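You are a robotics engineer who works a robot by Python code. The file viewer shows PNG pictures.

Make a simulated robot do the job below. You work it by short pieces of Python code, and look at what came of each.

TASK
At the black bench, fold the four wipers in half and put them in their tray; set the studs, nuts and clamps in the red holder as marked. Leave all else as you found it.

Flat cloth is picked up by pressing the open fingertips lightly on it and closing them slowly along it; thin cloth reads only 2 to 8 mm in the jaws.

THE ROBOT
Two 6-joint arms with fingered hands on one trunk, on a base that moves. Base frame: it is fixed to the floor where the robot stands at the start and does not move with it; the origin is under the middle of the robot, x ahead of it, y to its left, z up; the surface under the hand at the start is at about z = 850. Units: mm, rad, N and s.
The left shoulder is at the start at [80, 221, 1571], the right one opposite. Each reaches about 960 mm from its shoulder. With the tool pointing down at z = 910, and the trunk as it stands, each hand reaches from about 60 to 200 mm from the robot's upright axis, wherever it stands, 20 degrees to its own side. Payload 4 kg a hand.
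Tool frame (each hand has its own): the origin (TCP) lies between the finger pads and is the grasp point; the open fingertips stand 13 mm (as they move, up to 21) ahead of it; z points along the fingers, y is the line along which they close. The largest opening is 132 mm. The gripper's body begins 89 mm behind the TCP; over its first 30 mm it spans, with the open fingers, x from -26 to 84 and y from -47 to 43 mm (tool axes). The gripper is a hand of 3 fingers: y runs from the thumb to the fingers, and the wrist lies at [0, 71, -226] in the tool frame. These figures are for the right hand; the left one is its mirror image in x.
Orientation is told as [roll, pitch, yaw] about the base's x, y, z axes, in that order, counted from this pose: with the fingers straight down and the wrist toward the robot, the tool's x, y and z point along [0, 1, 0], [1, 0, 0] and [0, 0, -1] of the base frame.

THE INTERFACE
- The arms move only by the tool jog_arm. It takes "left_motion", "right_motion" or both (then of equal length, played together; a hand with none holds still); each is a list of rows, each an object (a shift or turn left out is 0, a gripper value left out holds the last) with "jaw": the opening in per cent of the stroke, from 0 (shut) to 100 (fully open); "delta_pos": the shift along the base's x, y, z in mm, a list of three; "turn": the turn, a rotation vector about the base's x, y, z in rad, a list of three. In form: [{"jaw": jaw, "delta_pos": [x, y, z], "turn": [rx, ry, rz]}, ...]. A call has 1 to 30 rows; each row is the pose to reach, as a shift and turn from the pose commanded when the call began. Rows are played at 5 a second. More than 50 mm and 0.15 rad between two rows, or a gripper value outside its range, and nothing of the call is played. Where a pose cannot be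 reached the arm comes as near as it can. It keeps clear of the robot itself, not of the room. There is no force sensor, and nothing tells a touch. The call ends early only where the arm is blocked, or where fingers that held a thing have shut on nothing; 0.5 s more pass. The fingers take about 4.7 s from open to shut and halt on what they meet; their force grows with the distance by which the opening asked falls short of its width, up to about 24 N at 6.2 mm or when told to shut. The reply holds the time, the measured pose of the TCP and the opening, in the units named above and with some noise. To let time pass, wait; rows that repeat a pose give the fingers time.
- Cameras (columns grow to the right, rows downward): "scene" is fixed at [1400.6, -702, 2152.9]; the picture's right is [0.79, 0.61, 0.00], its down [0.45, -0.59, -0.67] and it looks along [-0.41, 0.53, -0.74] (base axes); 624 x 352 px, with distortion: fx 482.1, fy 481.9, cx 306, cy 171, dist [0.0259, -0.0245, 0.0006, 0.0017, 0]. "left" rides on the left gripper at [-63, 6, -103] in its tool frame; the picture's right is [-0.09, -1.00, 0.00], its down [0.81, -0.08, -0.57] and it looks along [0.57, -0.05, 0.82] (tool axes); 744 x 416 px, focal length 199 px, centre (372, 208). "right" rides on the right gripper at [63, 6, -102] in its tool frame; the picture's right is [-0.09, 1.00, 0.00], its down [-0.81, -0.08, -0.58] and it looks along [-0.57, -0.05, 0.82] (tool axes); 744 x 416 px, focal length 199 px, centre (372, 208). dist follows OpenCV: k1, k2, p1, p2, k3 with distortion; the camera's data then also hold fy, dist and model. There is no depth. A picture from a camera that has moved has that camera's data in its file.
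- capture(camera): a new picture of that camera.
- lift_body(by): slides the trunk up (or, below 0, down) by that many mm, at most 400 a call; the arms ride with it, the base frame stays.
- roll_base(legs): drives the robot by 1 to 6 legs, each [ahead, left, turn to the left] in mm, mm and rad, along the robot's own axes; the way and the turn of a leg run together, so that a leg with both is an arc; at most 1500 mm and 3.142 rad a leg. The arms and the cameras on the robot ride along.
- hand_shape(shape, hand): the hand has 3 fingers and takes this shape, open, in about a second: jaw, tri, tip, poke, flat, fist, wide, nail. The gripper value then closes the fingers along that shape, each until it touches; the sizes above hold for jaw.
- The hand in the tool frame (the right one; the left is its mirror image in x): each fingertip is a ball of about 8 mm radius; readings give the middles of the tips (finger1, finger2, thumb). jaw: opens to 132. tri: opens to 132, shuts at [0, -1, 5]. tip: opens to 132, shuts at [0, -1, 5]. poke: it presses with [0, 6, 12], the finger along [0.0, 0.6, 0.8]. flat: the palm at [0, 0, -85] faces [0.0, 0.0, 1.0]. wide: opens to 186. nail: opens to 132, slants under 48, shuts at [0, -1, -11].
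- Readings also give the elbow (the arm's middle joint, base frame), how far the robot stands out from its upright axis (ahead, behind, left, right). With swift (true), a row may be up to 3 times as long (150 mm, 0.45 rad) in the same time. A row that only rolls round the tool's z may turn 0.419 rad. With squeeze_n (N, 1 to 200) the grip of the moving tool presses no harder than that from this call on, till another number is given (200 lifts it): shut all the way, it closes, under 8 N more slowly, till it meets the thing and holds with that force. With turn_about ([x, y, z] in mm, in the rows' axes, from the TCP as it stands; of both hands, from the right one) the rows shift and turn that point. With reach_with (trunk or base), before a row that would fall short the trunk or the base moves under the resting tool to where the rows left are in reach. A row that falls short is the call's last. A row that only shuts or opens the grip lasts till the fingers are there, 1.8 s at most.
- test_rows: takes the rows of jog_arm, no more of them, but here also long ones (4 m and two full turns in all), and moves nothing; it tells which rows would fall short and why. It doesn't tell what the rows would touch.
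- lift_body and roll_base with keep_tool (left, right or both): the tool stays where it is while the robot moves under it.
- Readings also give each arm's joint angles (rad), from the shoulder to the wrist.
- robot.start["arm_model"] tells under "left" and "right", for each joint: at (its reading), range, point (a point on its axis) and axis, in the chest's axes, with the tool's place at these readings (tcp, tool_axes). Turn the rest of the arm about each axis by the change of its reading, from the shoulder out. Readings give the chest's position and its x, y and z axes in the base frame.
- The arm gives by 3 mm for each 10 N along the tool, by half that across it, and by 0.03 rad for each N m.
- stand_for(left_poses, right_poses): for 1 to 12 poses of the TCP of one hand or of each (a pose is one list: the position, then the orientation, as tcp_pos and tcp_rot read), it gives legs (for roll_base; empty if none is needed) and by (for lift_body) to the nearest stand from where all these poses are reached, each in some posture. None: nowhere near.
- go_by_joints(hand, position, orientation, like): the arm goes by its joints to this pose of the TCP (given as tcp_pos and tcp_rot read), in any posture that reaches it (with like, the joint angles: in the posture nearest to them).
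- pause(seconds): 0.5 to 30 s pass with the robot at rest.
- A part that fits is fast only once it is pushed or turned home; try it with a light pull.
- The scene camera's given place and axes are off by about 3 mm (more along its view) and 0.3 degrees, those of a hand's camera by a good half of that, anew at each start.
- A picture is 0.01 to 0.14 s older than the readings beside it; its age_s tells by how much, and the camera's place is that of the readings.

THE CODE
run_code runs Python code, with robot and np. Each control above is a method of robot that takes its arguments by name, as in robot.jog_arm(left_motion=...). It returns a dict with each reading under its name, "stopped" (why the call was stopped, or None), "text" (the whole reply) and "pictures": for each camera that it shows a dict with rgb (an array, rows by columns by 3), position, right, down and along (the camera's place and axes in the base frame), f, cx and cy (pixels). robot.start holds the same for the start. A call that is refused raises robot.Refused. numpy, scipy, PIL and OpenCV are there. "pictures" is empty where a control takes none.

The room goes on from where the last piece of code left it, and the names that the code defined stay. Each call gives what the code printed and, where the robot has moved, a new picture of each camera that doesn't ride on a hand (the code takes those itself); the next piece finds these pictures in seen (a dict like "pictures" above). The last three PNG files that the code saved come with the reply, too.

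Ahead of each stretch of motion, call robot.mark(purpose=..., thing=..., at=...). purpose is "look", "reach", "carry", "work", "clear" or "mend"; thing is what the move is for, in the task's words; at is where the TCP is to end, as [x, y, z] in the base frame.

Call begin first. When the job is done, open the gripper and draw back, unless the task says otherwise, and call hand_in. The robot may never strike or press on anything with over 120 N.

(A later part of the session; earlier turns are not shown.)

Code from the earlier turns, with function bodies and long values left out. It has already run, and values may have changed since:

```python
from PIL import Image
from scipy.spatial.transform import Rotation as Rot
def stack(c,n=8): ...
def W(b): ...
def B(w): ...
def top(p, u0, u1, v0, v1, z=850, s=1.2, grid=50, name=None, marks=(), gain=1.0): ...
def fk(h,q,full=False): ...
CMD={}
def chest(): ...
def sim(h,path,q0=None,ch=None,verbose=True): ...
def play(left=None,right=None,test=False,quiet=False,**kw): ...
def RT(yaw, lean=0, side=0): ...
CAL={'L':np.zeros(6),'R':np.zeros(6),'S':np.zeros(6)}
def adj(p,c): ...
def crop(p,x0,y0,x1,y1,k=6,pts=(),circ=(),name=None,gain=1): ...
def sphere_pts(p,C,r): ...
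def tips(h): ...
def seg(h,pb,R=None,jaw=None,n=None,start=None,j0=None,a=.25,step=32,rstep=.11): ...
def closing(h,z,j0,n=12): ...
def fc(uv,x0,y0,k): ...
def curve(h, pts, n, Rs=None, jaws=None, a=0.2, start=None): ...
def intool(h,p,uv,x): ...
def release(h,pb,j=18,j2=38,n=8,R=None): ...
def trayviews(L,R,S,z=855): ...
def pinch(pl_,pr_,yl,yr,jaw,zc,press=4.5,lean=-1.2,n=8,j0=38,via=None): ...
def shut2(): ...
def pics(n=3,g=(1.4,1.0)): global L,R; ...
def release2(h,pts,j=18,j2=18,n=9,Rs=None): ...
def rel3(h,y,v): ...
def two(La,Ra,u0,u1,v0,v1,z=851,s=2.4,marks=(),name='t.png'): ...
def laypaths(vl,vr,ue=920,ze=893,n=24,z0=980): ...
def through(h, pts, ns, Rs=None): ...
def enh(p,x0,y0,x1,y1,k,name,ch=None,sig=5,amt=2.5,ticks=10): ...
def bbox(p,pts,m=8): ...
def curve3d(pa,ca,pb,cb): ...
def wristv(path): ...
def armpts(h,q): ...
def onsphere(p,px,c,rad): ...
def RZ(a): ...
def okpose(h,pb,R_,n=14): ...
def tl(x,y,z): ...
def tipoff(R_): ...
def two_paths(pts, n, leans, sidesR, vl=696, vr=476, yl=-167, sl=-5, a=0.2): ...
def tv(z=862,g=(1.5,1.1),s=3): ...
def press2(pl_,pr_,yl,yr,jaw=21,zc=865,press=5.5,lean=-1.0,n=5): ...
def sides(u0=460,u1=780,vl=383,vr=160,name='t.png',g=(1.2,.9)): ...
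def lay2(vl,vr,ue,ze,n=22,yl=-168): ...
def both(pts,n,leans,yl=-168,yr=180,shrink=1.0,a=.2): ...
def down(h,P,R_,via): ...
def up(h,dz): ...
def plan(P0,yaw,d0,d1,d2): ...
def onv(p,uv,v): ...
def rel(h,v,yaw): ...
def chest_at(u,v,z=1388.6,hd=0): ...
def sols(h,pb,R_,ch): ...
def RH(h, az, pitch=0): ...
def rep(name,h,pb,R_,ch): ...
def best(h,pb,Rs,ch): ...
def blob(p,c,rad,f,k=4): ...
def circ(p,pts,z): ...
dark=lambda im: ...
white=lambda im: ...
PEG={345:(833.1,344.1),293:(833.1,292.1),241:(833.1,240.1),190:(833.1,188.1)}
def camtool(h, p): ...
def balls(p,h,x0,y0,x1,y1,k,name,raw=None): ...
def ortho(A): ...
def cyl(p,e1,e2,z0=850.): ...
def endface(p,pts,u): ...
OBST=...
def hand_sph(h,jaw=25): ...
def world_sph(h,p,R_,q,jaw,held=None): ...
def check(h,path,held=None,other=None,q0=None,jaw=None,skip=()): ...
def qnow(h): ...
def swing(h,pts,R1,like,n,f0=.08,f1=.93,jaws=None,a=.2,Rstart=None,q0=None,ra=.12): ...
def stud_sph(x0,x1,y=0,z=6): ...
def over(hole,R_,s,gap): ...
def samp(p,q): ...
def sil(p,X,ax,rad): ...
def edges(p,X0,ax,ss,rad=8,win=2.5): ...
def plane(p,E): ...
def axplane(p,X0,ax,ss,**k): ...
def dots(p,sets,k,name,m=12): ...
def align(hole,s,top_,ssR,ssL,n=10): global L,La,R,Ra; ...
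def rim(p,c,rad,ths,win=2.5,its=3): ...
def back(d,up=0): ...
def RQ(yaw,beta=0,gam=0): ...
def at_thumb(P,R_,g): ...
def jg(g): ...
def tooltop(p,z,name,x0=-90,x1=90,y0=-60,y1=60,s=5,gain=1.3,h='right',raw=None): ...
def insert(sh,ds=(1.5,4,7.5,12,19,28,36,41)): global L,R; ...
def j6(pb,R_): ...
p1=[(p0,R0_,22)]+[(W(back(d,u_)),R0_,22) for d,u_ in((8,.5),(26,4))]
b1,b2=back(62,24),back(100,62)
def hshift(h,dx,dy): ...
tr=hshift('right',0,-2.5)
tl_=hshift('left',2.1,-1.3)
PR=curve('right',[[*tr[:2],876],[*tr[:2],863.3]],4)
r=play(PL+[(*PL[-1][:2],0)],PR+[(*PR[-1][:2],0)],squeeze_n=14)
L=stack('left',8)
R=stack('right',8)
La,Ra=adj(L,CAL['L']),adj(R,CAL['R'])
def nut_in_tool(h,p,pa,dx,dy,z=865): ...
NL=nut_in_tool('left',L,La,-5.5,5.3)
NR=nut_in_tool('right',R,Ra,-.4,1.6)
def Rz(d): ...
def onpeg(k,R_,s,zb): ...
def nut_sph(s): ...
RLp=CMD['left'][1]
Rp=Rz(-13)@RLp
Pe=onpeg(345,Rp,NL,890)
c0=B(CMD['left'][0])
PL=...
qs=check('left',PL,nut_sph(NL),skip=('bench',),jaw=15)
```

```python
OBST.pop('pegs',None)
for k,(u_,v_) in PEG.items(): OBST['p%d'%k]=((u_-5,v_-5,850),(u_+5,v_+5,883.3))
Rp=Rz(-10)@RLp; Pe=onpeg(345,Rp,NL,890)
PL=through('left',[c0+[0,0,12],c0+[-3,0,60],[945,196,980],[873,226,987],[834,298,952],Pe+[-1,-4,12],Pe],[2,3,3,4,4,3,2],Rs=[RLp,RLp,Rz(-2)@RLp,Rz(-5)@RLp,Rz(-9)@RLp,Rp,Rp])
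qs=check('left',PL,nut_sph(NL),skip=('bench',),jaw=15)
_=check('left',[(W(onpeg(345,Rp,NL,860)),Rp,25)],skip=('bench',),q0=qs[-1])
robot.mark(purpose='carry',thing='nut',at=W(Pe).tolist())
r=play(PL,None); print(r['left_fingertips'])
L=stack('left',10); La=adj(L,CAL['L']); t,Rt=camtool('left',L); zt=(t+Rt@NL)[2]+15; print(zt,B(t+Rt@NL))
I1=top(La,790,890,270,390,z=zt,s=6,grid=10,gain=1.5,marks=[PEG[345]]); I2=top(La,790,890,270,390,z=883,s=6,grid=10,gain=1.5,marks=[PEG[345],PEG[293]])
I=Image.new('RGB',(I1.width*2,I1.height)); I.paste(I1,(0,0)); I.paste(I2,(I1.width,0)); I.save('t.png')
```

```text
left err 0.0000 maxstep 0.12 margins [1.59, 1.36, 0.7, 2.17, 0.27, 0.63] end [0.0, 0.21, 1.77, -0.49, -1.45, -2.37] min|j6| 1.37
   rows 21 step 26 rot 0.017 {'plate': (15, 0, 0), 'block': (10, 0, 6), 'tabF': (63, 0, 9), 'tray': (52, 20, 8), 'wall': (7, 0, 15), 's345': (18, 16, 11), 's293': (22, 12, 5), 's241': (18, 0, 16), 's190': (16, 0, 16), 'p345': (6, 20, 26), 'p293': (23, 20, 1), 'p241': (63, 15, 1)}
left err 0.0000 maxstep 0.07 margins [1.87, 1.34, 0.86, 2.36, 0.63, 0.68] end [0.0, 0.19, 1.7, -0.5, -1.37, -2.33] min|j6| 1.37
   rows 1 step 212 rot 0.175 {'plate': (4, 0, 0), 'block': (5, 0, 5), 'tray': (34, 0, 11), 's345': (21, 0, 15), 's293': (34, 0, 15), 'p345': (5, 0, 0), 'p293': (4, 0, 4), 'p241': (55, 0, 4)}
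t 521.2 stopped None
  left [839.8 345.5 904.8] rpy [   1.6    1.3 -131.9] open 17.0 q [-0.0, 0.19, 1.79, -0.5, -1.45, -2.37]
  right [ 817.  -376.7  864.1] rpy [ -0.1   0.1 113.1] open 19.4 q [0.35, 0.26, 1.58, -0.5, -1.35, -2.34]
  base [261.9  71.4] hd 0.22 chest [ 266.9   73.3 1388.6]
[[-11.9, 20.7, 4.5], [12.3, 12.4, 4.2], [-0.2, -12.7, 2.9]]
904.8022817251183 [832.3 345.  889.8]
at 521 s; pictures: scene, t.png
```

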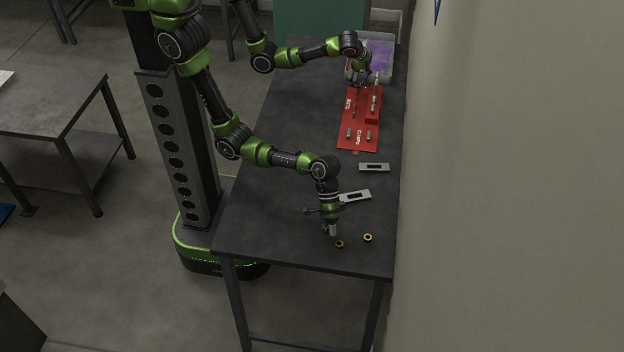

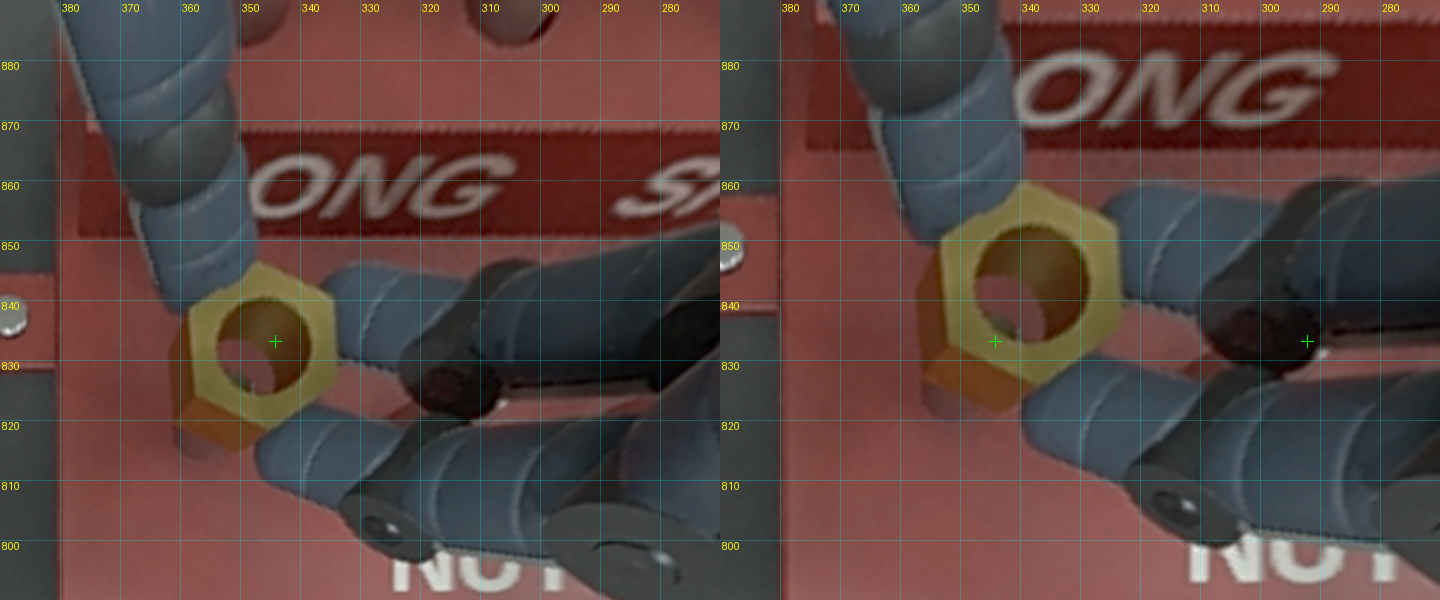

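```python
def lower(h,duv,ds=(2,6,12,20,26,29.5)):
    p0,R0_=CMD[h]; sh=W([*duv,0]); P_=[(p0+sh*min(1,.8+i)-[0,0,d],R0_,None) for i,d in enumerate(ds)]
    r=play(*((P_,None) if h=='left' else (None,P_))); print(r[h+'_fingertips']); return r
r=lower('left',(.6,-1.8))
L=stack('left',6); La=adj(L,CAL['L']); t,Rt=camtool('left',L); zt=(t+Rt@NL)[2]+15; print(zt,B(t+Rt@NL))
I1=top(La,790,890,270,390,z=zt,s=6,grid=10,gain=1.5,marks=[PEG[345]],name='t.png')
```

```text
t 522.9 stopped None
  left [840.4 343.6 875.4] rpy [   1.7    1.4 -131.9] open 17.0 q [-0.0, 0.18, 1.72, -0.51, -1.38, -2.32]
  right [ 817.  -376.7  864.1] rpy [ -0.1   0.1 113.1] open 19.4 q [0.35, 0.26, 1.58, -0.5, -1.35, -2.34]
  base [261.9  71.4] hd 0.22 chest [ 266.8   73.2 1388.6]
[[-11.9, 20.7, 4.5], [12.3, 12.4, 4.2], [-0.2, -12.7, 2.9]]
875.5266118363477 [832.9 343.  860.5]
at 523 s; pictures: scene, t.png
```

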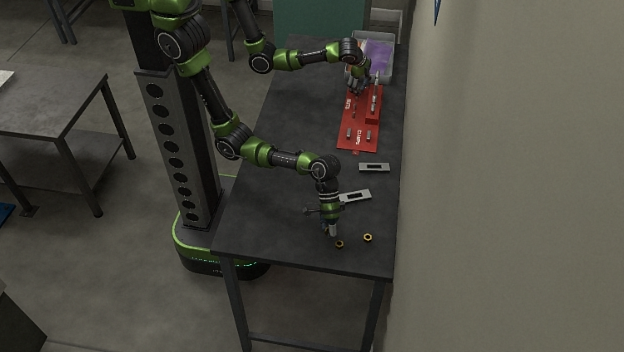

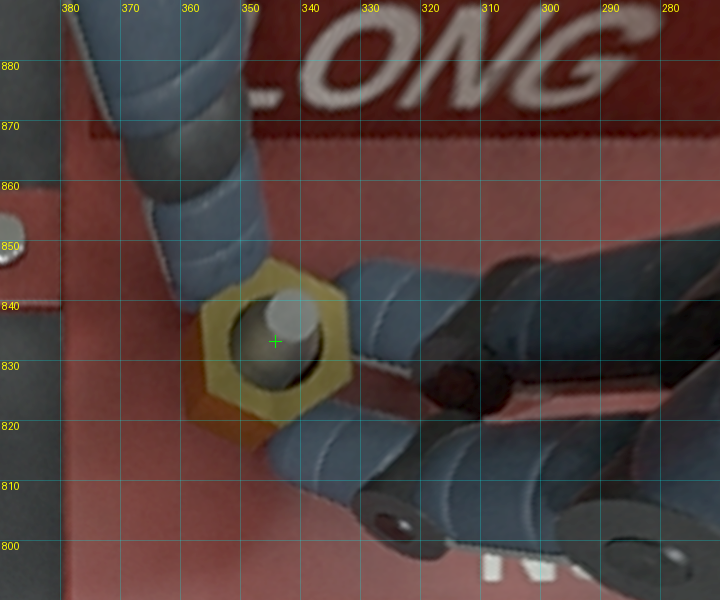

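```python
pl0,RL0=CMD['left']; c0=B(pl0); ey=B(RL0[:,1])*[1,1,0]
pL1=[(pl0,RL0,24)]+[(W(c0+ey*k+[0,0,z]),RL0,24) for k,z in((1,5),(1,16),(1,32))]
qs=check('left',pL1,skip=('bench',))
svL=CMD['left']; CMD['left']=pL1[-1][:2]
PL=curve('left',[[828,352,945],[790,420,990],[735,520,1010]],16,Rs=[RL0,RT(-130),RT(-125)])
PL+= [PL[-1]]*12
Rp=RT(150); Pe=onpeg(293,Rp,NR,890)+[1.3,-1.6,0]
c1=B(CMD['right'][0]); RRp=CMD['right'][1]
PR=curve('right',[c1+[0,1,22],[815,-320,925],[815,0,955],[826,220,945],Pe+[-1,-12,16],Pe],28,Rs=[RRp,RT(117),RT(136),RT(148),Rp,Rp],a=.25)
ql=sim('left',PL,q0=qs[-1])[0]
qs=check('right',PR,nut_sph(NR),other=PL,skip=('bench',),jaw=15)
CMD['left']=svL
for (p,R_,_),q in zip(PR,qs): print(B(p).round(0),q.round(2))
c,A=chest(); print('left elbow',B(c+A@fk('left',ql[-1],True)[2][2]),B(c+A@fk('left',ql[-1],True)[2][4]))
OBST['n345']=((819,330,850),(847,358,872))
for y in (146,150,155): _=check('right',[(W(onpeg(293,RT(y),NR,860)),RT(y),22)],other=[PL[-1]],skip=('bench',),q0=qs[-1])
```

```text
left err 0.0000 maxstep 0.04 margins [1.86, 1.34, 0.79, 2.36, 0.55, 0.64] end [-0.01, 0.21, 1.77, -0.5, -1.46, -2.36] min|j6| 1.38
   rows 4 step 16 rot 0.000 {'plate': (5, 0, 0), 'block': (5, 0, 5), 'tray': (37, 0, 11), 's345': (21, 0, 15), 's293': (33, 0, 15), 'p345': (5, 0, 0), 'p293': (3, 0, 4), 'p241': (53, 0, 4)}
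left err 0.0000 maxstep 0.04 margins [1.42, 1.36, 0.45, 2.37, 0.32, 0.23] end [0.45, 0.21, 2.11, -0.32, -1.68, -2.77] min|j6| 1.47
right err 0.0000 maxstep 0.12 margins [1.04, 1.35, 0.68, 2.18, 0.25, 0.61] end [-0.83, 0.81, 0.78, -0.68, -1.45, -1.75] min|j6| 1.36
   rows 28 step 32 rot 0.032 {'plate': (33, 27, 23), 'block': (22, 27, 2), 'tabN': (61, 18, 27), 's345': (50, 27, 15), 's293': (15, 27, 11), 's241': (13, 27, 11), 's190': (41, 22, 8), 'p345': (26, 27, 1), 'p293': (7, 27, 25), 'p241': (32, 26, 2), 'p190': (50, 21, 28)}
[ 817. -378.  871.] [ 0.3  0.3  1.6 -0.5 -1.4 -2.3]
[ 817. -378.  882.] [ 0.3  0.3  1.6 -0.5 -1.4 -2.4]
[ 817. -374.  894.] [ 0.3  0.3  1.6 -0.5 -1.4 -2.4]
[ 816. -358.  909.] [ 0.3  0.3  1.7 -0.5 -1.5 -2.4]
[ 815. -332.  921.] [ 0.3  0.3  1.8 -0.5 -1.5 -2.4]
[ 815. -305.  928.] [ 0.2  0.2  1.8 -0.5 -1.6 -2.4]
[ 815. -276.  933.] [ 0.1  0.2  1.8 -0.5 -1.6 -2.4]
[ 815. -246.  938.] [ 0.1  0.2  1.9 -0.5 -1.6 -2.4]
[ 815. -215.  942.] [ 0.   0.2  1.9 -0.6 -1.6 -2.3]
[ 815. -184.  946.] [-0.1  0.2  1.9 -0.6 -1.7 -2.3]
[ 815. -152.  949.] [-0.1  0.2  1.9 -0.6 -1.7 -2.3]
[ 815. -120.  951.] [-0.2  0.2  1.9 -0.6 -1.7 -2.3]
[815. -88. 953.] [-0.3  0.2  1.9 -0.6 -1.7 -2.2]
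[815. -55. 954.] [-0.3  0.3  1.8 -0.6 -1.7 -2.2]
[815. -24. 955.] [-0.4  0.3  1.8 -0.7 -1.8 -2.2]
[815.   8. 955.] [-0.5  0.3  1.8 -0.7 -1.8 -2.2]
[815.  39. 955.] [-0.5  0.3  1.7 -0.7 -1.8 -2.1]
[816.  71. 954.] [-0.6  0.4  1.7 -0.7 -1.8 -2.1]
[818. 103. 953.] [-0.6  0.4  1.6 -0.7 -1.7 -2.1]
[820. 134. 952.] [-0.7  0.5  1.5 -0.7 -1.7 -2. ]
[822. 165. 950.] [-0.7  0.5  1.4 -0.7 -1.7 -2. ]
[824. 196. 947.] [-0.7  0.6  1.3 -0.7 -1.7 -2. ]
[826. 224. 945.] [-0.8  0.6  1.2 -0.7 -1.6 -1.9]
[830. 248. 937.] [-0.8  0.7  1.1 -0.7 -1.6 -1.9]
[833. 266. 928.] [-0.8  0.7  1.  -0.7 -1.6 -1.9]
[835. 279. 919.] [-0.8  0.8  0.9 -0.7 -1.5 -1.8]
[835. 286. 910.] [-0.8  0.8  0.8 -0.7 -1.5 -1.8]
[836. 289. 904.] [-0.8  0.8  0.8 -0.7 -1.4 -1.8]
left elbow [ 445.4  342.9 1030.2] [ 694.5  462.1 1235.6]
right err 0.0000 maxstep 0.19 margins [1.03, 1.29, 0.55, 2.16, 0.62, 1.4] end [-0.83, 0.87, 0.59, -0.7, -1.39, -1.61] min|j6| 1.39
   rows 1 step 670 rot 0.576 {'plate': (4, 0, 0), 'block': (6, 0, 8), 's345': (35, 0, 15), 's293': (18, 0, 11), 's241': (11, 0, 11), 's190': (54, 0, 11), 'p345': (15, 0, 4), 'p293': (9, 0, 2), 'p241': (27, 0, 5), 'n345': (9, 0, 1)}
right err 0.0000 maxstep 0.14 margins [1.03, 1.33, 0.61, 2.17, 0.64, 1.32] end [-0.83, 0.84, 0.65, -0.7, -1.37, -1.68] min|j6| 1.37
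   rows 1 step 670 rot 0.646 {'plate': (4, 0, 0), 'block': (5, 0, 8), 's345': (35, 0, 15), 's293': (14, 0, 11), 's241': (11, 0, 11), 's190': (57, 0, 11), 'p345': (17, 0, 4), 'p293': (9, 0, 2), 'p241': (29, 0, 5), 'n345': (9, 0, 1)}
right err 0.0000 maxstep 0.12 margins [1.04, 1.36, 0.68, 2.18, 0.67, 1.23] end [-0.83, 0.8, 0.71, -0.68, -1.33, -1.77] min|j6| 1.33
   rows 1 step 670 rot 0.733 {'plate': (4, 0, 0), 'block': (4, 0, 8), 's345': (35, 0, 15), 's293': (9, 0, 11), 's241': (13, 0, 11), 's190': (60, 0, 11), 'p345': (20, 0, 4), 'p293': (9, 0, 2), 'p241': (31, 0, 2), 'n345': (11, 0, 1)}
at 523 s; pictures: none, as the robot has not moved
```

```python
robot.mark(purpose='clear',thing='nut',at=pL1[-1][0].tolist())
r=play(pL1,None,quiet=True); print(r['left_opening'],r['stopped'])
robot.mark(purpose='carry',thing='nut',at=W(Pe).tolist())
r=play(PL,PR); print(r['right_fingertips'])
def pegview(k,N_):
    global R,Ra
    R=stack('right',10); Ra=adj(R,CAL['R']); t,Rt=camtool('right',R); zt=(t+Rt@N_)[2]+15; print(zt,B(t+Rt@N_)); u_,v_=PEG[k]
    ims=[top(Ra,u_-40,u_+50,v_-60,v_+70,z=z,s=5,grid=10,gain=1.3,marks=list(PEG.values())) for z in (zt,883)]
    I=Image.new('RGB',(ims[0].width*2,ims[0].height)); I.paste(ims[0],(0,0)); I.paste(ims[1],(ims[0].width,0)); I.save('t.png')
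pegview(293,NR)
```

```text
31.6 None
t 532.2 stopped None
  left [ 734.7  521.2 1009.2] rpy [  -0.1   -0.1 -125.3] open 31.6 q [0.45, 0.2, 2.13, -0.32, -1.69, -2.78]
  right [835.5 290.3 904.3] rpy [  0.2  -0.2 150.1] open 18.4 q [-0.83, 0.79, 0.83, -0.68, -1.47, -1.77]
  base [261.9  71.4] hd 0.22 chest [ 266.7   76.2 1388.7]
[[11.9, 16.5, 5.0], [-11.4, 15.2, 4.5], [0.2, -16.7, 2.6]]
905.4152730510403 [833.9 291.4 890.4]
at 532 s; pictures: scene, t.png
```

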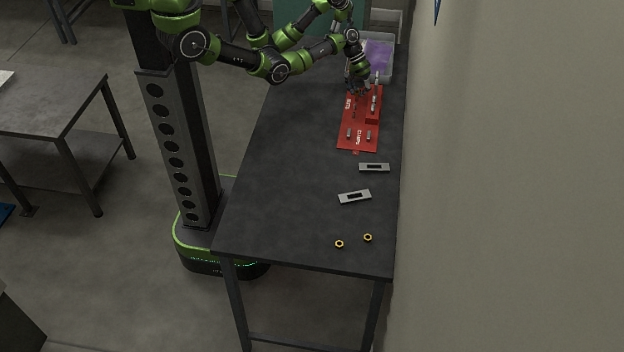

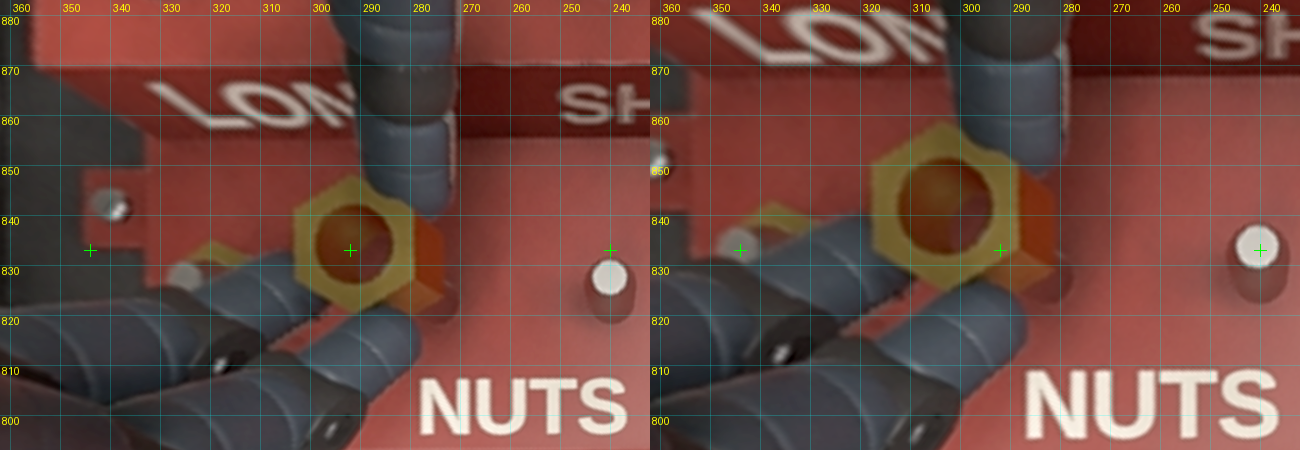

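```python
r=lower('right',(-.3,1.0),ds=(2,6,12,20,27,30.5))
pegview(293,NR)
```

```text
t 534.2 stopped None
  left [ 734.   520.9 1009.1] rpy [  -0.1   -0.2 -125.3] open 31.6 q [0.45, 0.2, 2.13, -0.32, -1.69, -2.78]
  right [835.2 291.3 873.5] rpy [  0.    0.1 150. ] open 19.0 q [-0.83, 0.81, 0.71, -0.7, -1.39, -1.7]
  base [261.9  71.4] hd 0.22 chest [ 266.7   76.3 1388.7]
[[11.8, 16.5, 4.8], [-11.4, 15.2, 4.5], [0.2, -17.1, 3.4]]
874.6521410780314 [833.6 292.4 859.7]
at 534 s; pictures: scene, t.png
```

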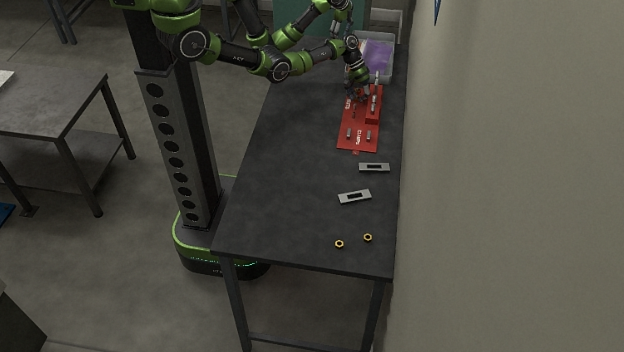

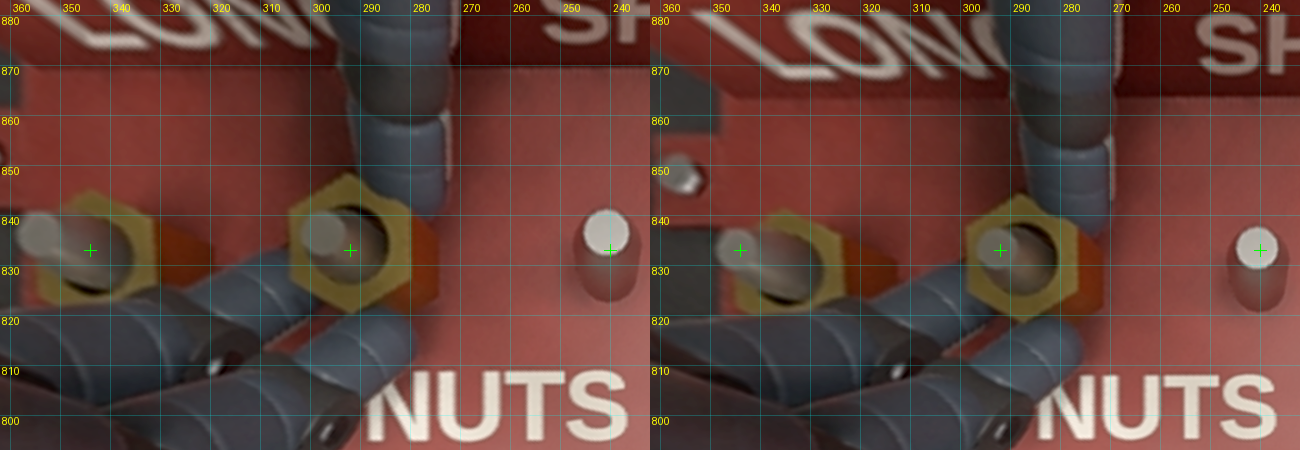

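```python
OBST['n293']=((819,278,850),(847,306,872))
def relpath(jw=22,zs=(5,16,32),drift=(0,0)):
    p0,R0_=CMD['right']; return [(p0,R0_,jw)]+[(p0+W([drift[0]*z/zs[-1],drift[1]*z/zs[-1],z]),R0_,jw) for z in zs]
p1=relpath(drift=(-2,0)); qs=check('right',p1,skip=('bench',))
sv=CMD['right']; CMD['right']=p1[-1][:2]; c0=B(CMD['right'][0])
tg=np.array([857.4,-421.2,863.3]); Rg=RT(129)
PR=curve('right',[c0+[-8,-25,24],[815,120,950],[830,-200,945],tg+[-2,22,48],tg+[0,.5,22],tg],29,Rs=[RT(149),RT(143),RT(133),Rg,Rg,Rg],jaws=[22,22,26,30,30,30,30],a=.22)
PR.append((*PR[-1][:2],0))
qs=check('right',PR,q0=qs[-1],jaw=22); CMD['right']=sv
for (p,R_,_),q in zip(PR[-8:],qs[-8:]): print(B(p).round(0),q.round(2))
```

```text
right err 0.0000 maxstep 0.07 margins [1.04, 1.34, 0.63, 2.17, 0.54, 1.24] end [-0.83, 0.8, 0.81, -0.68, -1.46, -1.76] min|j6| 1.37
   rows 4 step 16 rot 0.000 {'plate': (3, 0, 0), 'block': (4, 0, 8), 's345': (35, 0, 15), 's293': (14, 1, 11), 's241': (10, 0, 11), 's190': (56, 0, 11), 'p345': (17, 0, 4), 'p293': (8, 0, 1), 'p241': (29, 2, 2), 'n345': (10, 0, 1), 'n293': (-2, 0, 1)}
right err 0.0000 maxstep 0.12 margins [1.04, 1.38, 0.7, 2.18, 0.28, 0.33] end [0.44, 0.39, 1.38, -0.31, -1.15, -2.65] min|j6| 1.15
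   rows 30 step 34 rot 0.022 {'plate': (41, 0, 0), 'block': (25, 0, 2), 'tabN': (59, 8, 2), 'bench': (0, 28, 0), 's345': (59, 0, 15), 's293': (20, 0, 11), 's241': (16, 0, 11), 's190': (40, 4, 8), 'p345': (32, 0, 1), 'p293': (19, 0, 1), 'p241': (31, 0, 2), 'p190': (47, 4, 2), 'n345': (33, 0, 1), 'n293': (26, 0, 1)}
[ 849. -348.  928.] [ 0.3  0.3  1.7 -0.3 -1.4 -2.6]
[ 853. -376.  920.] [ 0.4  0.4  1.6 -0.3 -1.3 -2.6]
[ 855. -398.  912.] [ 0.4  0.4  1.5 -0.3 -1.3 -2.7]
[ 857. -415.  898.] [ 0.4  0.4  1.5 -0.3 -1.2 -2.7]
[ 857. -421.  883.] [ 0.4  0.4  1.4 -0.3 -1.2 -2.7]
[ 857. -421.  871.] [ 0.4  0.4  1.4 -0.3 -1.2 -2.7]
[ 857. -421.  863.] [ 0.4  0.4  1.4 -0.3 -1.1 -2.6]
[ 857. -421.  863.] [ 0.4  0.4  1.4 -0.3 -1.1 -2.6]
at 534 s; pictures: none, as the robot has not moved
```

```python
robot.mark(purpose='clear',thing='nut',at=p1[-1][0].tolist())
r=play(None,p1,quiet=True); print(r['right_opening'],r['stopped'])
robot.mark(purpose='reach',thing='nut',at=W(tg).tolist())
r=play(None,PR,squeeze_n=14); print(r['right_fingertips'])
R=stack('right',8); Ra=adj(R,CAL['R'])
tooltop(Ra,865,'r.png',x0=-40,x1=40,y0=-50,y1=50,s=7,raw=R)
```

```text
29.6 None
t 544.5 stopped None
  left [ 734.   519.7 1010.1] rpy [  -0.2   -0.1 -125.3] open 31.6 q [0.45, 0.2, 2.13, -0.32, -1.69, -2.78]
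  right [ 857.2 -420.6  864.1] rpy [ -0.2   0.  129.2] open 18.4 q [0.44, 0.38, 1.41, -0.3, -1.16, -2.66]
  base [261.9  71.4] hd 0.22 chest [ 266.5   73.6 1388.7]
[[11.8, 16.6, 5.4], [-12.5, 17.7, 4.8], [-0.2, -16.4, 2.2]]
tool at [ 856.7 -420.6  864.1]
at 545 s; pictures: scene, r.png
```

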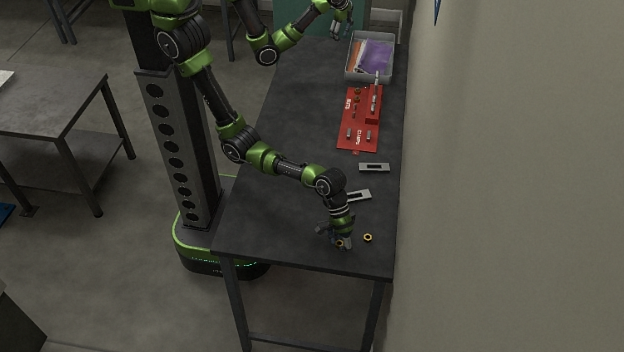

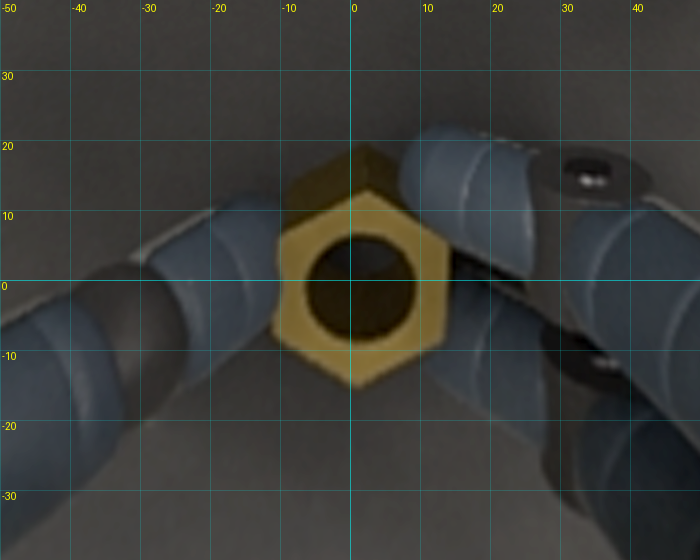

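```python
NR=nut_in_tool('right',R,Ra,-1.2,1.5); RB_=R
top(Ra,915,975,-410,-345,z=865,s=8,grid=10,gain=1.3,name='a.png')
def carry_nut(k,yaw,off,mid=((830,-200,945),(818,40,952)),n=26):
    Rp=RT(yaw); Pe=onpeg(k,Rp,NR,890)+[*off,0]
    c1=B(CMD['right'][0]); RRp=CMD['right'][1]; y0=np.degrees(np.arctan2(*B(RRp[:,1])[1::-1]))%360
    f=lambda s:RT(y0+(yaw-y0)*s)
    PR=curve('right',[c1+[0,1,22],c1+[(mid[0][0]-c1[0])*.25,55,58],*mid,Pe+[-7,-65,38],Pe+[-1,-12,16],Pe],n,Rs=[RRp,f(.08),f(.35),f(.75),f(.95),Rp,Rp],a=.25)
    qs=check('right',PR,nut_sph(NR),skip=('bench',),jaw=15)
    _=check('right',[(W(onpeg(k,Rp,NR,859.5)),Rp,22)],skip=('bench',),q0=qs[-1]); return PR
PR=carry_nut(241,144,(1.0,-.3))
robot.mark(purpose='carry',thing='nut',at=PR[-1][0].tolist())
r=play(None,PR); print(r['right_fingertips']); pegview(241,NR)
```

```text
right err 0.0000 maxstep 0.10 margins [1.09, 1.38, 0.7, 2.18, 0.27, 0.33] end [-0.78, 0.69, 1.01, -0.69, -1.56, -1.78] min|j6| 1.17
   rows 26 step 34 rot 0.014 {'plate': (33, 25, 23), 'block': (24, 25, 2), 'tabN': (57, 18, 27), 's293': (51, 25, 15), 's241': (21, 25, 11), 's190': (14, 25, 11), 'p293': (25, 25, 1), 'p241': (7, 25, 26), 'p190': (31, 24, 2), 'n345': (69, 25, 1), 'n293': (26, 25, 1)}
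right err 0.0000 maxstep 0.09 margins [1.09, 1.48, 0.89, 2.17, 0.51, 1.28] end [-0.78, 0.69, 0.92, -0.69, -1.5, -1.72] min|j6| 1.50
   rows 1 step 660 rot 0.262 {'plate': (4, 0, 0), 'block': (6, 0, 8), 's293': (36, 0, 15), 's241': (20, 0, 11), 's190': (11, 0, 11), 'p345': (63, 0, 4), 'p293': (15, 0, 4), 'p241': (8, 0, 2), 'p190': (24, 0, 5), 'n345': (54, 0, 4), 'n293': (9, 0, 1)}
t 551.0 stopped None
  left [ 734.3  521.  1009.5] rpy [  -0.1   -0.1 -125.3] open 31.6 q [0.45, 0.2, 2.13, -0.32, -1.69, -2.78]
  right [835.  239.2 904.9] rpy [  0.3   0.  143.8] open 18.4 q [-0.78, 0.68, 1.04, -0.69, -1.58, -1.79]
  base [261.9  71.4] hd 0.22 chest [ 266.8   76.1 1388.6]
[[11.8, 16.6, 5.4], [-12.5, 17.7, 4.8], [-0.2, -16.4, 2.2]]
905.7511896508531 [834.  240.9 890.8]
at 551 s; pictures: scene, a.png, t.png
```

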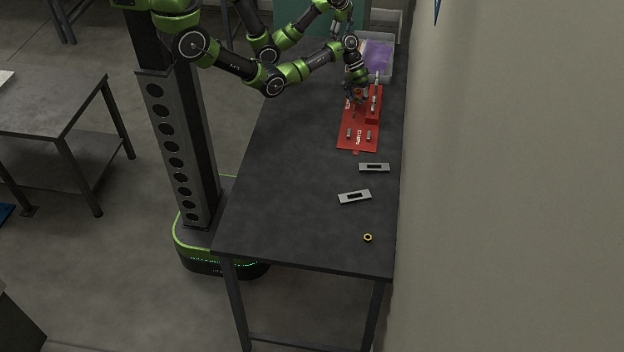

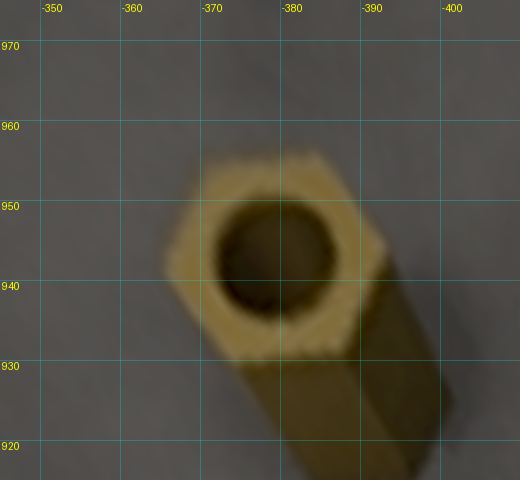

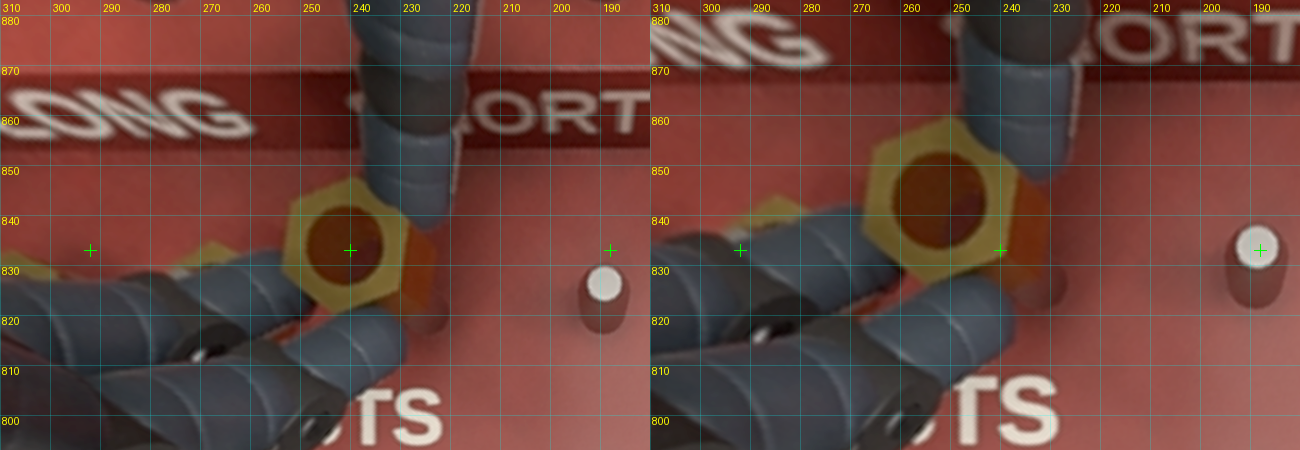

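```python
r=lower('right',(-.1,-.3),ds=(2,6,12,20,27,31))
pegview(241,NR)
OBST['n241']=((819,226,850),(847,254,872))
p1=relpath(drift=(-2,0)); qs=check('right',p1,skip=('bench',))
sv=CMD['right']; CMD['right']=p1[-1][:2]; c0=B(CMD['right'][0])
tg=np.array([943.8,-379.3,863.3]); Rg=RT(124.5)
PR=curve('right',[c0+[-7,-25,24],[830,80,950],[890,-180,945],tg+[-7,22,48],tg+[0,.5,22],tg],27,Rs=[RT(143),RT(138),RT(129),Rg,Rg,Rg],jaws=[22,22,26,30,30,30,30],a=.22)
PR.append((*PR[-1][:2],0))
qs=check('right',PR,q0=qs[-1],jaw=22); CMD['right']=sv
```

```text
t 552.5 stopped None
  left [ 734.3  521.  1009.4] rpy [  -0.1   -0.1 -125.3] open 31.6 q [0.45, 0.2, 2.13, -0.32, -1.69, -2.78]
  right [834.8 239.3 873.8] rpy [  0.4   0.  143.8] open 18.4 q [-0.78, 0.68, 0.95, -0.69, -1.51, -1.73]
  base [261.9  71.4] hd 0.22 chest [ 266.8   76.1 1388.6]
[[11.8, 16.6, 5.4], [-12.5, 17.7, 4.8], [-0.2, -16.4, 2.2]]
874.7683965164995 [833.8 241.  859.8]
right err 0.0000 maxstep 0.05 margins [1.09, 1.48, 0.9, 2.18, 0.43, 1.21] end [-0.78, 0.67, 1.04, -0.69, -1.57, -1.79] min|j6| 1.50
   rows 4 step 16 rot 0.000 {'plate': (3, 0, 0), 'block': (5, 0, 8), 's293': (35, 0, 15), 's241': (20, 0, 11), 's190': (10, 1, 11), 'p345': (63, 0, 4), 'p293': (14, 0, 4), 'p241': (8, 0, 1), 'p190': (25, 0, 5), 'n345': (54, 0, 4), 'n293': (9, 0, 4), 'n241': (-3, 0, 2)}
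right err 0.0000 maxstep 0.09 margins [1.09, 1.5, 0.87, 2.17, 0.27, 0.57] end [0.3, 0.61, 1.03, -0.46, -1.1, -2.38] min|j6| 1.10
   rows 28 step 32 rot 0.019 {'plate': (41, 0, 0), 'block': (27, 0, 2), 'tabN': (58, 8, 1), 'wall': (38, 24, 15), 'bench': (0, 26, 0), 's293': (60, 0, 15), 's241': (29, 0, 11), 's190': (17, 0, 11), 'p293': (31, 0, 1), 'p241': (18, 0, 1), 'p190': (28, 0, 2), 'n293': (32, 0, 1), 'n241': (26, 0, 1)}
at 552 s; pictures: scene, t.png
```

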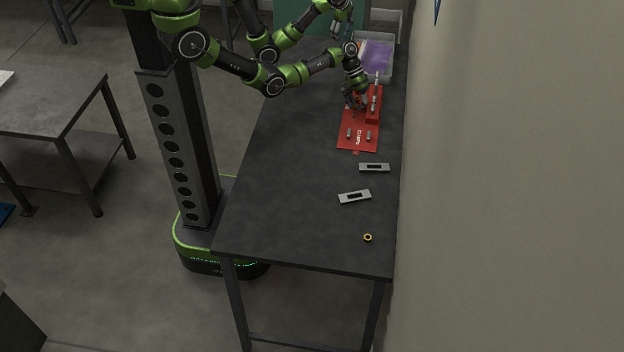

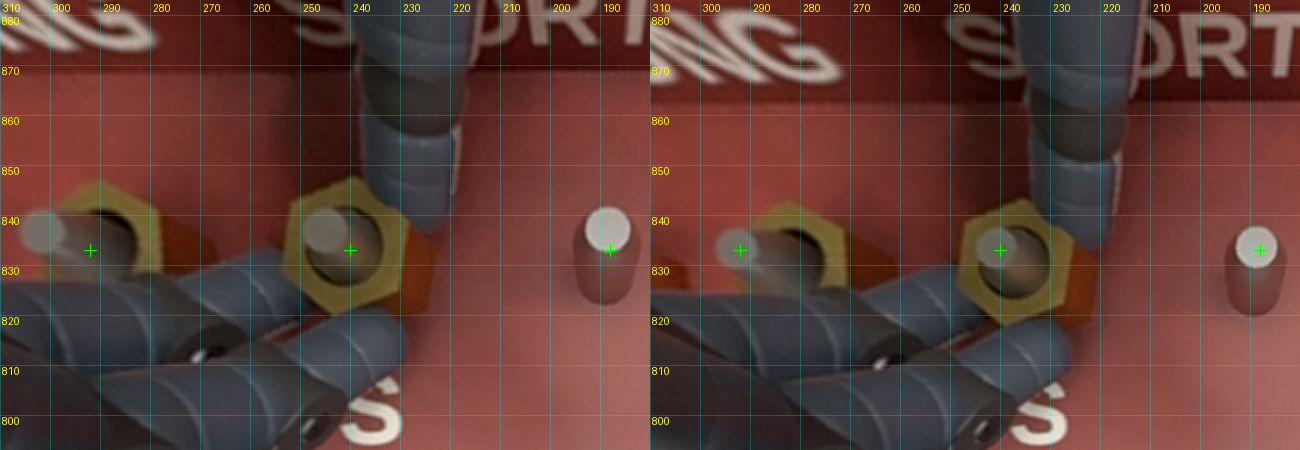

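```python
robot.mark(purpose='clear',thing='nut',at=p1[-1][0].tolist())
r=play(None,p1,quiet=True); print(r['right_opening'],r['stopped'])
robot.mark(purpose='reach',thing='nut',at=W(tg).tolist())
r=play(None,PR,squeeze_n=14); print(r['right_fingertips'])
R=stack('right',8); Ra=adj(R,CAL['R']); RA_=R
tooltop(Ra,865,'r.png',x0=-40,x1=40,y0=-50,y1=50,s=7,raw=R)
top(Ra,800,1020,-280,-20,z=865,s=4,grid=20,gain=1.3,name='a.png')
```

```text
27.9 None
t 563.0 stopped None
  left [ 734.4  519.8 1009.9] rpy [  -0.2   -0.1 -125.3] open 31.6 q [0.45, 0.2, 2.13, -0.32, -1.69, -2.78]
  right [ 944.3 -379.1  864. ] rpy [  0.2   0.1 124.6] open 18.7 q [0.3, 0.59, 1.07, -0.46, -1.12, -2.39]
  base [261.9  71.4] hd 0.22 chest [ 267.1   73.7 1388.6]
[[11.8, 18.3, 4.8], [-12.6, 10.9, 3.6], [0.2, -16.7, 3.1]]
tool at [ 943.8 -379.2  863.9]
at 563 s; pictures: scene, r.png, a.png
```

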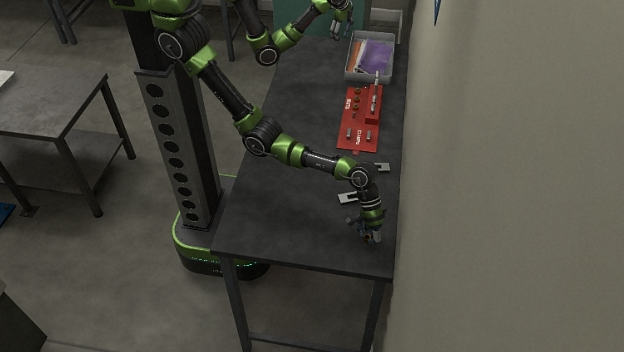

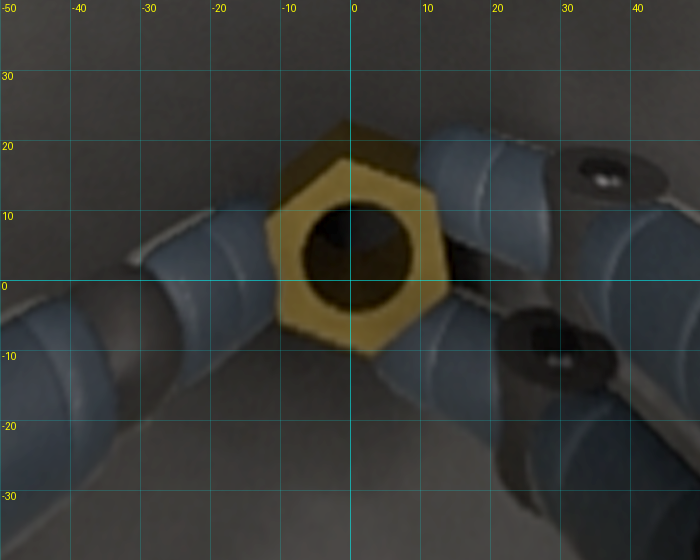

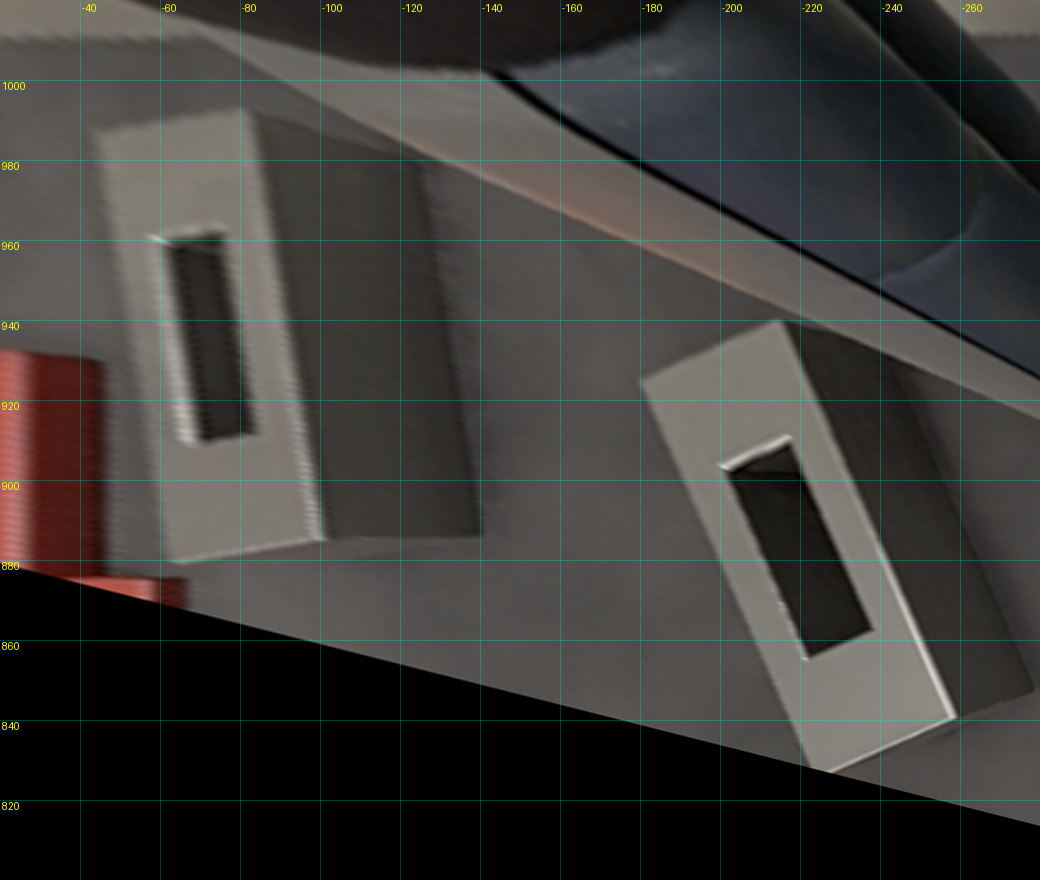

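```python
NR=nut_in_tool('right',R,Ra,3.4,1.0)
PR=carry_nut(190,140,(1.0,-.5),mid=((892,-190,945),(838,20,948)),n=24)
robot.mark(purpose='carry',thing='nut',at=PR[-1][0].tolist())
r=play(None,PR); print(r['right_fingertips']); pegview(190,NR)
```

```text
right err 0.0000 maxstep 0.09 margins [1.15, 1.5, 0.86, 2.17, 0.27, 0.57] end [-0.72, 0.59, 1.17, -0.69, -1.62, -1.82] min|j6| 1.13
   rows 24 step 33 rot 0.016 {'plate': (33, 23, 23), 'block': (22, 23, 2), 'tabN': (51, 18, 28), 'wall': (38, 0, 15), 's241': (61, 23, 1), 's190': (21, 23, 11), 'p293': (68, 23, 4), 'p241': (21, 23, 1), 'p190': (7, 23, 26), 'n293': (65, 23, 1), 'n241': (23, 23, 1)}
right err 0.0000 maxstep 0.08 margins [1.15, 1.58, 1.06, 2.17, 0.45, 1.24] end [-0.72, 0.59, 1.1, -0.69, -1.56, -1.76] min|j6| 1.56
   rows 1 step 580 rot 0.271 {'plate': (3, 0, 0), 'block': (6, 0, 8), 'tabF': (57, 0, 11), 'tabN': (62, 0, 5), 's293': (68, 0, 15), 's241': (58, 0, 15), 's190': (20, 0, 11), 'p293': (57, 0, 4), 'p241': (8, 0, 4), 'p190': (8, 0, 2), 'n293': (49, 0, 4), 'n241': (4, 0, 1)}
t 569.0 stopped None
  left [ 734.3  521.  1009.4] rpy [  -0.1   -0.2 -125.3] open 31.6 q [0.45, 0.2, 2.13, -0.32, -1.69, -2.78]
  right [837.2 190.6 904.5] rpy [  0.    0.1 139.9] open 18.7 q [-0.72, 0.58, 1.2, -0.69, -1.64, -1.82]
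  base [261.9  71.4] hd 0.22 chest [ 266.8   75.8 1388.6]
[[11.8, 18.3, 4.8], [-12.6, 10.9, 3.6], [0.2, -16.7, 3.1]]
905.6014879933952 [833.9 188.7 890.6]
at 569 s; pictures: scene, t.png
```

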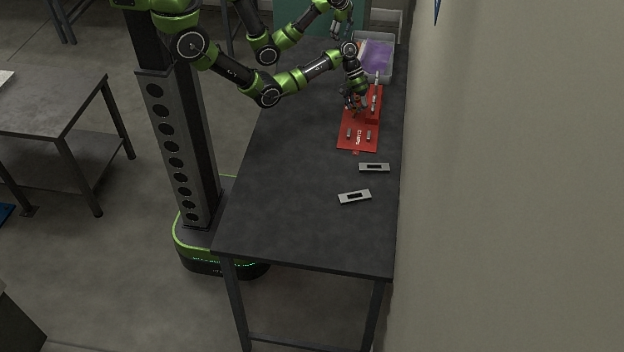

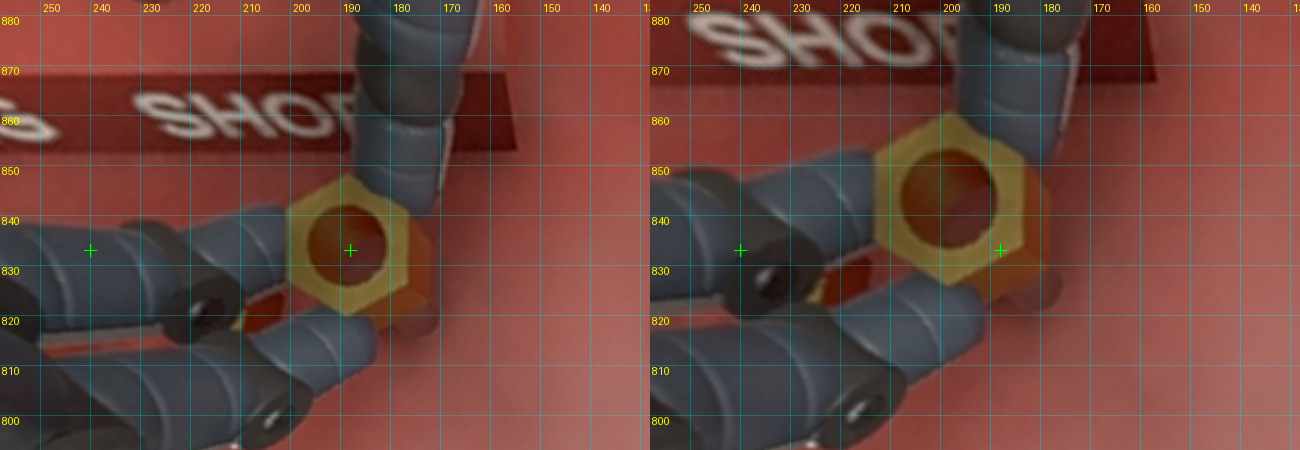

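```python
r=lower('right',(0,0),ds=(2,6,12,20,27,30.5))
pegview(190,NR)
OBST['n190']=((819,174,850),(847,202,872))
p1=relpath(drift=(-2,0)); qs=check('right',p1,skip=('bench',))
ch=chest()
for nm,pb,y in (('cl1',(936,-71.5,863),99.8),('cl2',(883,-219,863),113.7),('tabF',(903,79,872),180),('tabN',(828,79,872),180),('tabF',(903,79,905),180),('tabN',(828,79,905),180)): rep(nm,'right',pb,RT(y),ch)
sv=CMD['right']; CMD['right']=p1[-1][:2]; c0=B(CMD['right'][0])
tg=np.array([936.3,-72,890]); Rg=RT(99.8)
PR=curve('right',[c0+[0,-25,18],[870,70,935],[915,-30,925],tg+[-1,5,13],tg],15,Rs=[RT(138),RT(124),RT(106),Rg,Rg],jaws=[22,22,32,42,42,42],a=.3)
qs=check('right',PR,q0=qs[-1],jaw=22); CMD['right']=sv
```

```text
t 570.5 stopped None
  left [ 734.3  520.9 1009.5] rpy [  -0.1   -0.1 -125.3] open 31.6 q [0.45, 0.2, 2.13, -0.32, -1.69, -2.78]
  right [837.2 190.6 874.2] rpy [  0.1   0.  139.8] open 17.3 q [-0.72, 0.58, 1.12, -0.69, -1.57, -1.77]
  base [261.9  71.4] hd 0.22 chest [ 266.5   75.8 1388.6]
[[12.1, 17.3, 3.8], [-11.6, 10.4, 4.5], [0.2, -16.7, 3.1]]
875.3613762224961 [833.9 188.6 860.4]
right err 0.0000 maxstep 0.04 margins [1.15, 1.58, 1.06, 2.17, 0.38, 1.18] end [-0.71, 0.59, 1.19, -0.69, -1.63, -1.82] min|j6| 1.56
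   rows 4 step 16 rot 0.000 {'plate': (3, 0, 0), 'block': (5, 0, 8), 'tabF': (57, 0, 11), 'tabN': (62, 0, 5), 's293': (68, 0, 15), 's241': (57, 0, 15), 's190': (19, 0, 11), 'p293': (57, 0, 4), 'p241': (8, 0, 4), 'p190': (8, 0, 0), 'n293': (49, 0, 4), 'n241': (5, 1, 1), 'n190': (-1, 1, 2)}
cl1            r [-0.24, 0.65, 0.96, 2.44, 1.65, 1.6] m0.36 | [-0.24, 0.65, 0.96, -0.7, -1.65, -1.54] m0.36
cl2            r [0.01, 0.37, 1.41, 2.51, 1.47, 1.1] m0.35 | [0.02, 0.37, 1.41, -0.63, -1.47, -2.04] m0.54
tabF           r [-0.43, 0.45, 1.32, 2.84, 1.13, 0.47] m0.02 | [-0.43, 0.45, 1.32, -0.3, -1.13, -2.67] m0.33
tabN           r [-0.5, 0.26, 1.59, 2.81, 1.24, 0.5] m0.05 | [-0.5, 0.26, 1.59, -0.33, -1.24, -2.64] m0.36
tabF           r [-0.43, 0.46, 1.39, 2.85, 1.22, 0.44] m0.01 | [-0.43, 0.46, 1.39, -0.29, -1.22, -2.7] m0.30
tabN           r [-0.5, 0.28, 1.66, 2.82, 1.33, 0.47] m0.04 | [-0.5, 0.28, 1.67, -0.32, -1.33, -2.67] m0.33
right err 0.0000 maxstep 0.07 margins [1.16, 1.52, 1.01, 2.14, 0.22, 1.13] end [-0.24, 0.65, 1.04, -0.7, -1.71, -1.59] min|j6| 1.64
   rows 15 step 27 rot 0.074 {'plate': (40, 0, 0), 'block': (24, 0, 2), 'tabF': (41, 8, 1), 'tabN': (43, 5, 0), 'wall': (46, 14, 15), 'bench': (27, 14, 0), 's241': (67, 0, 1), 's190': (28, 0, 8), 'p241': (27, 0, 1), 'p190': (19, 0, 1), 'n241': (30, 0, 1), 'n190': (26, 0, 1)}
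at 570 s; pictures: scene, t.png
```

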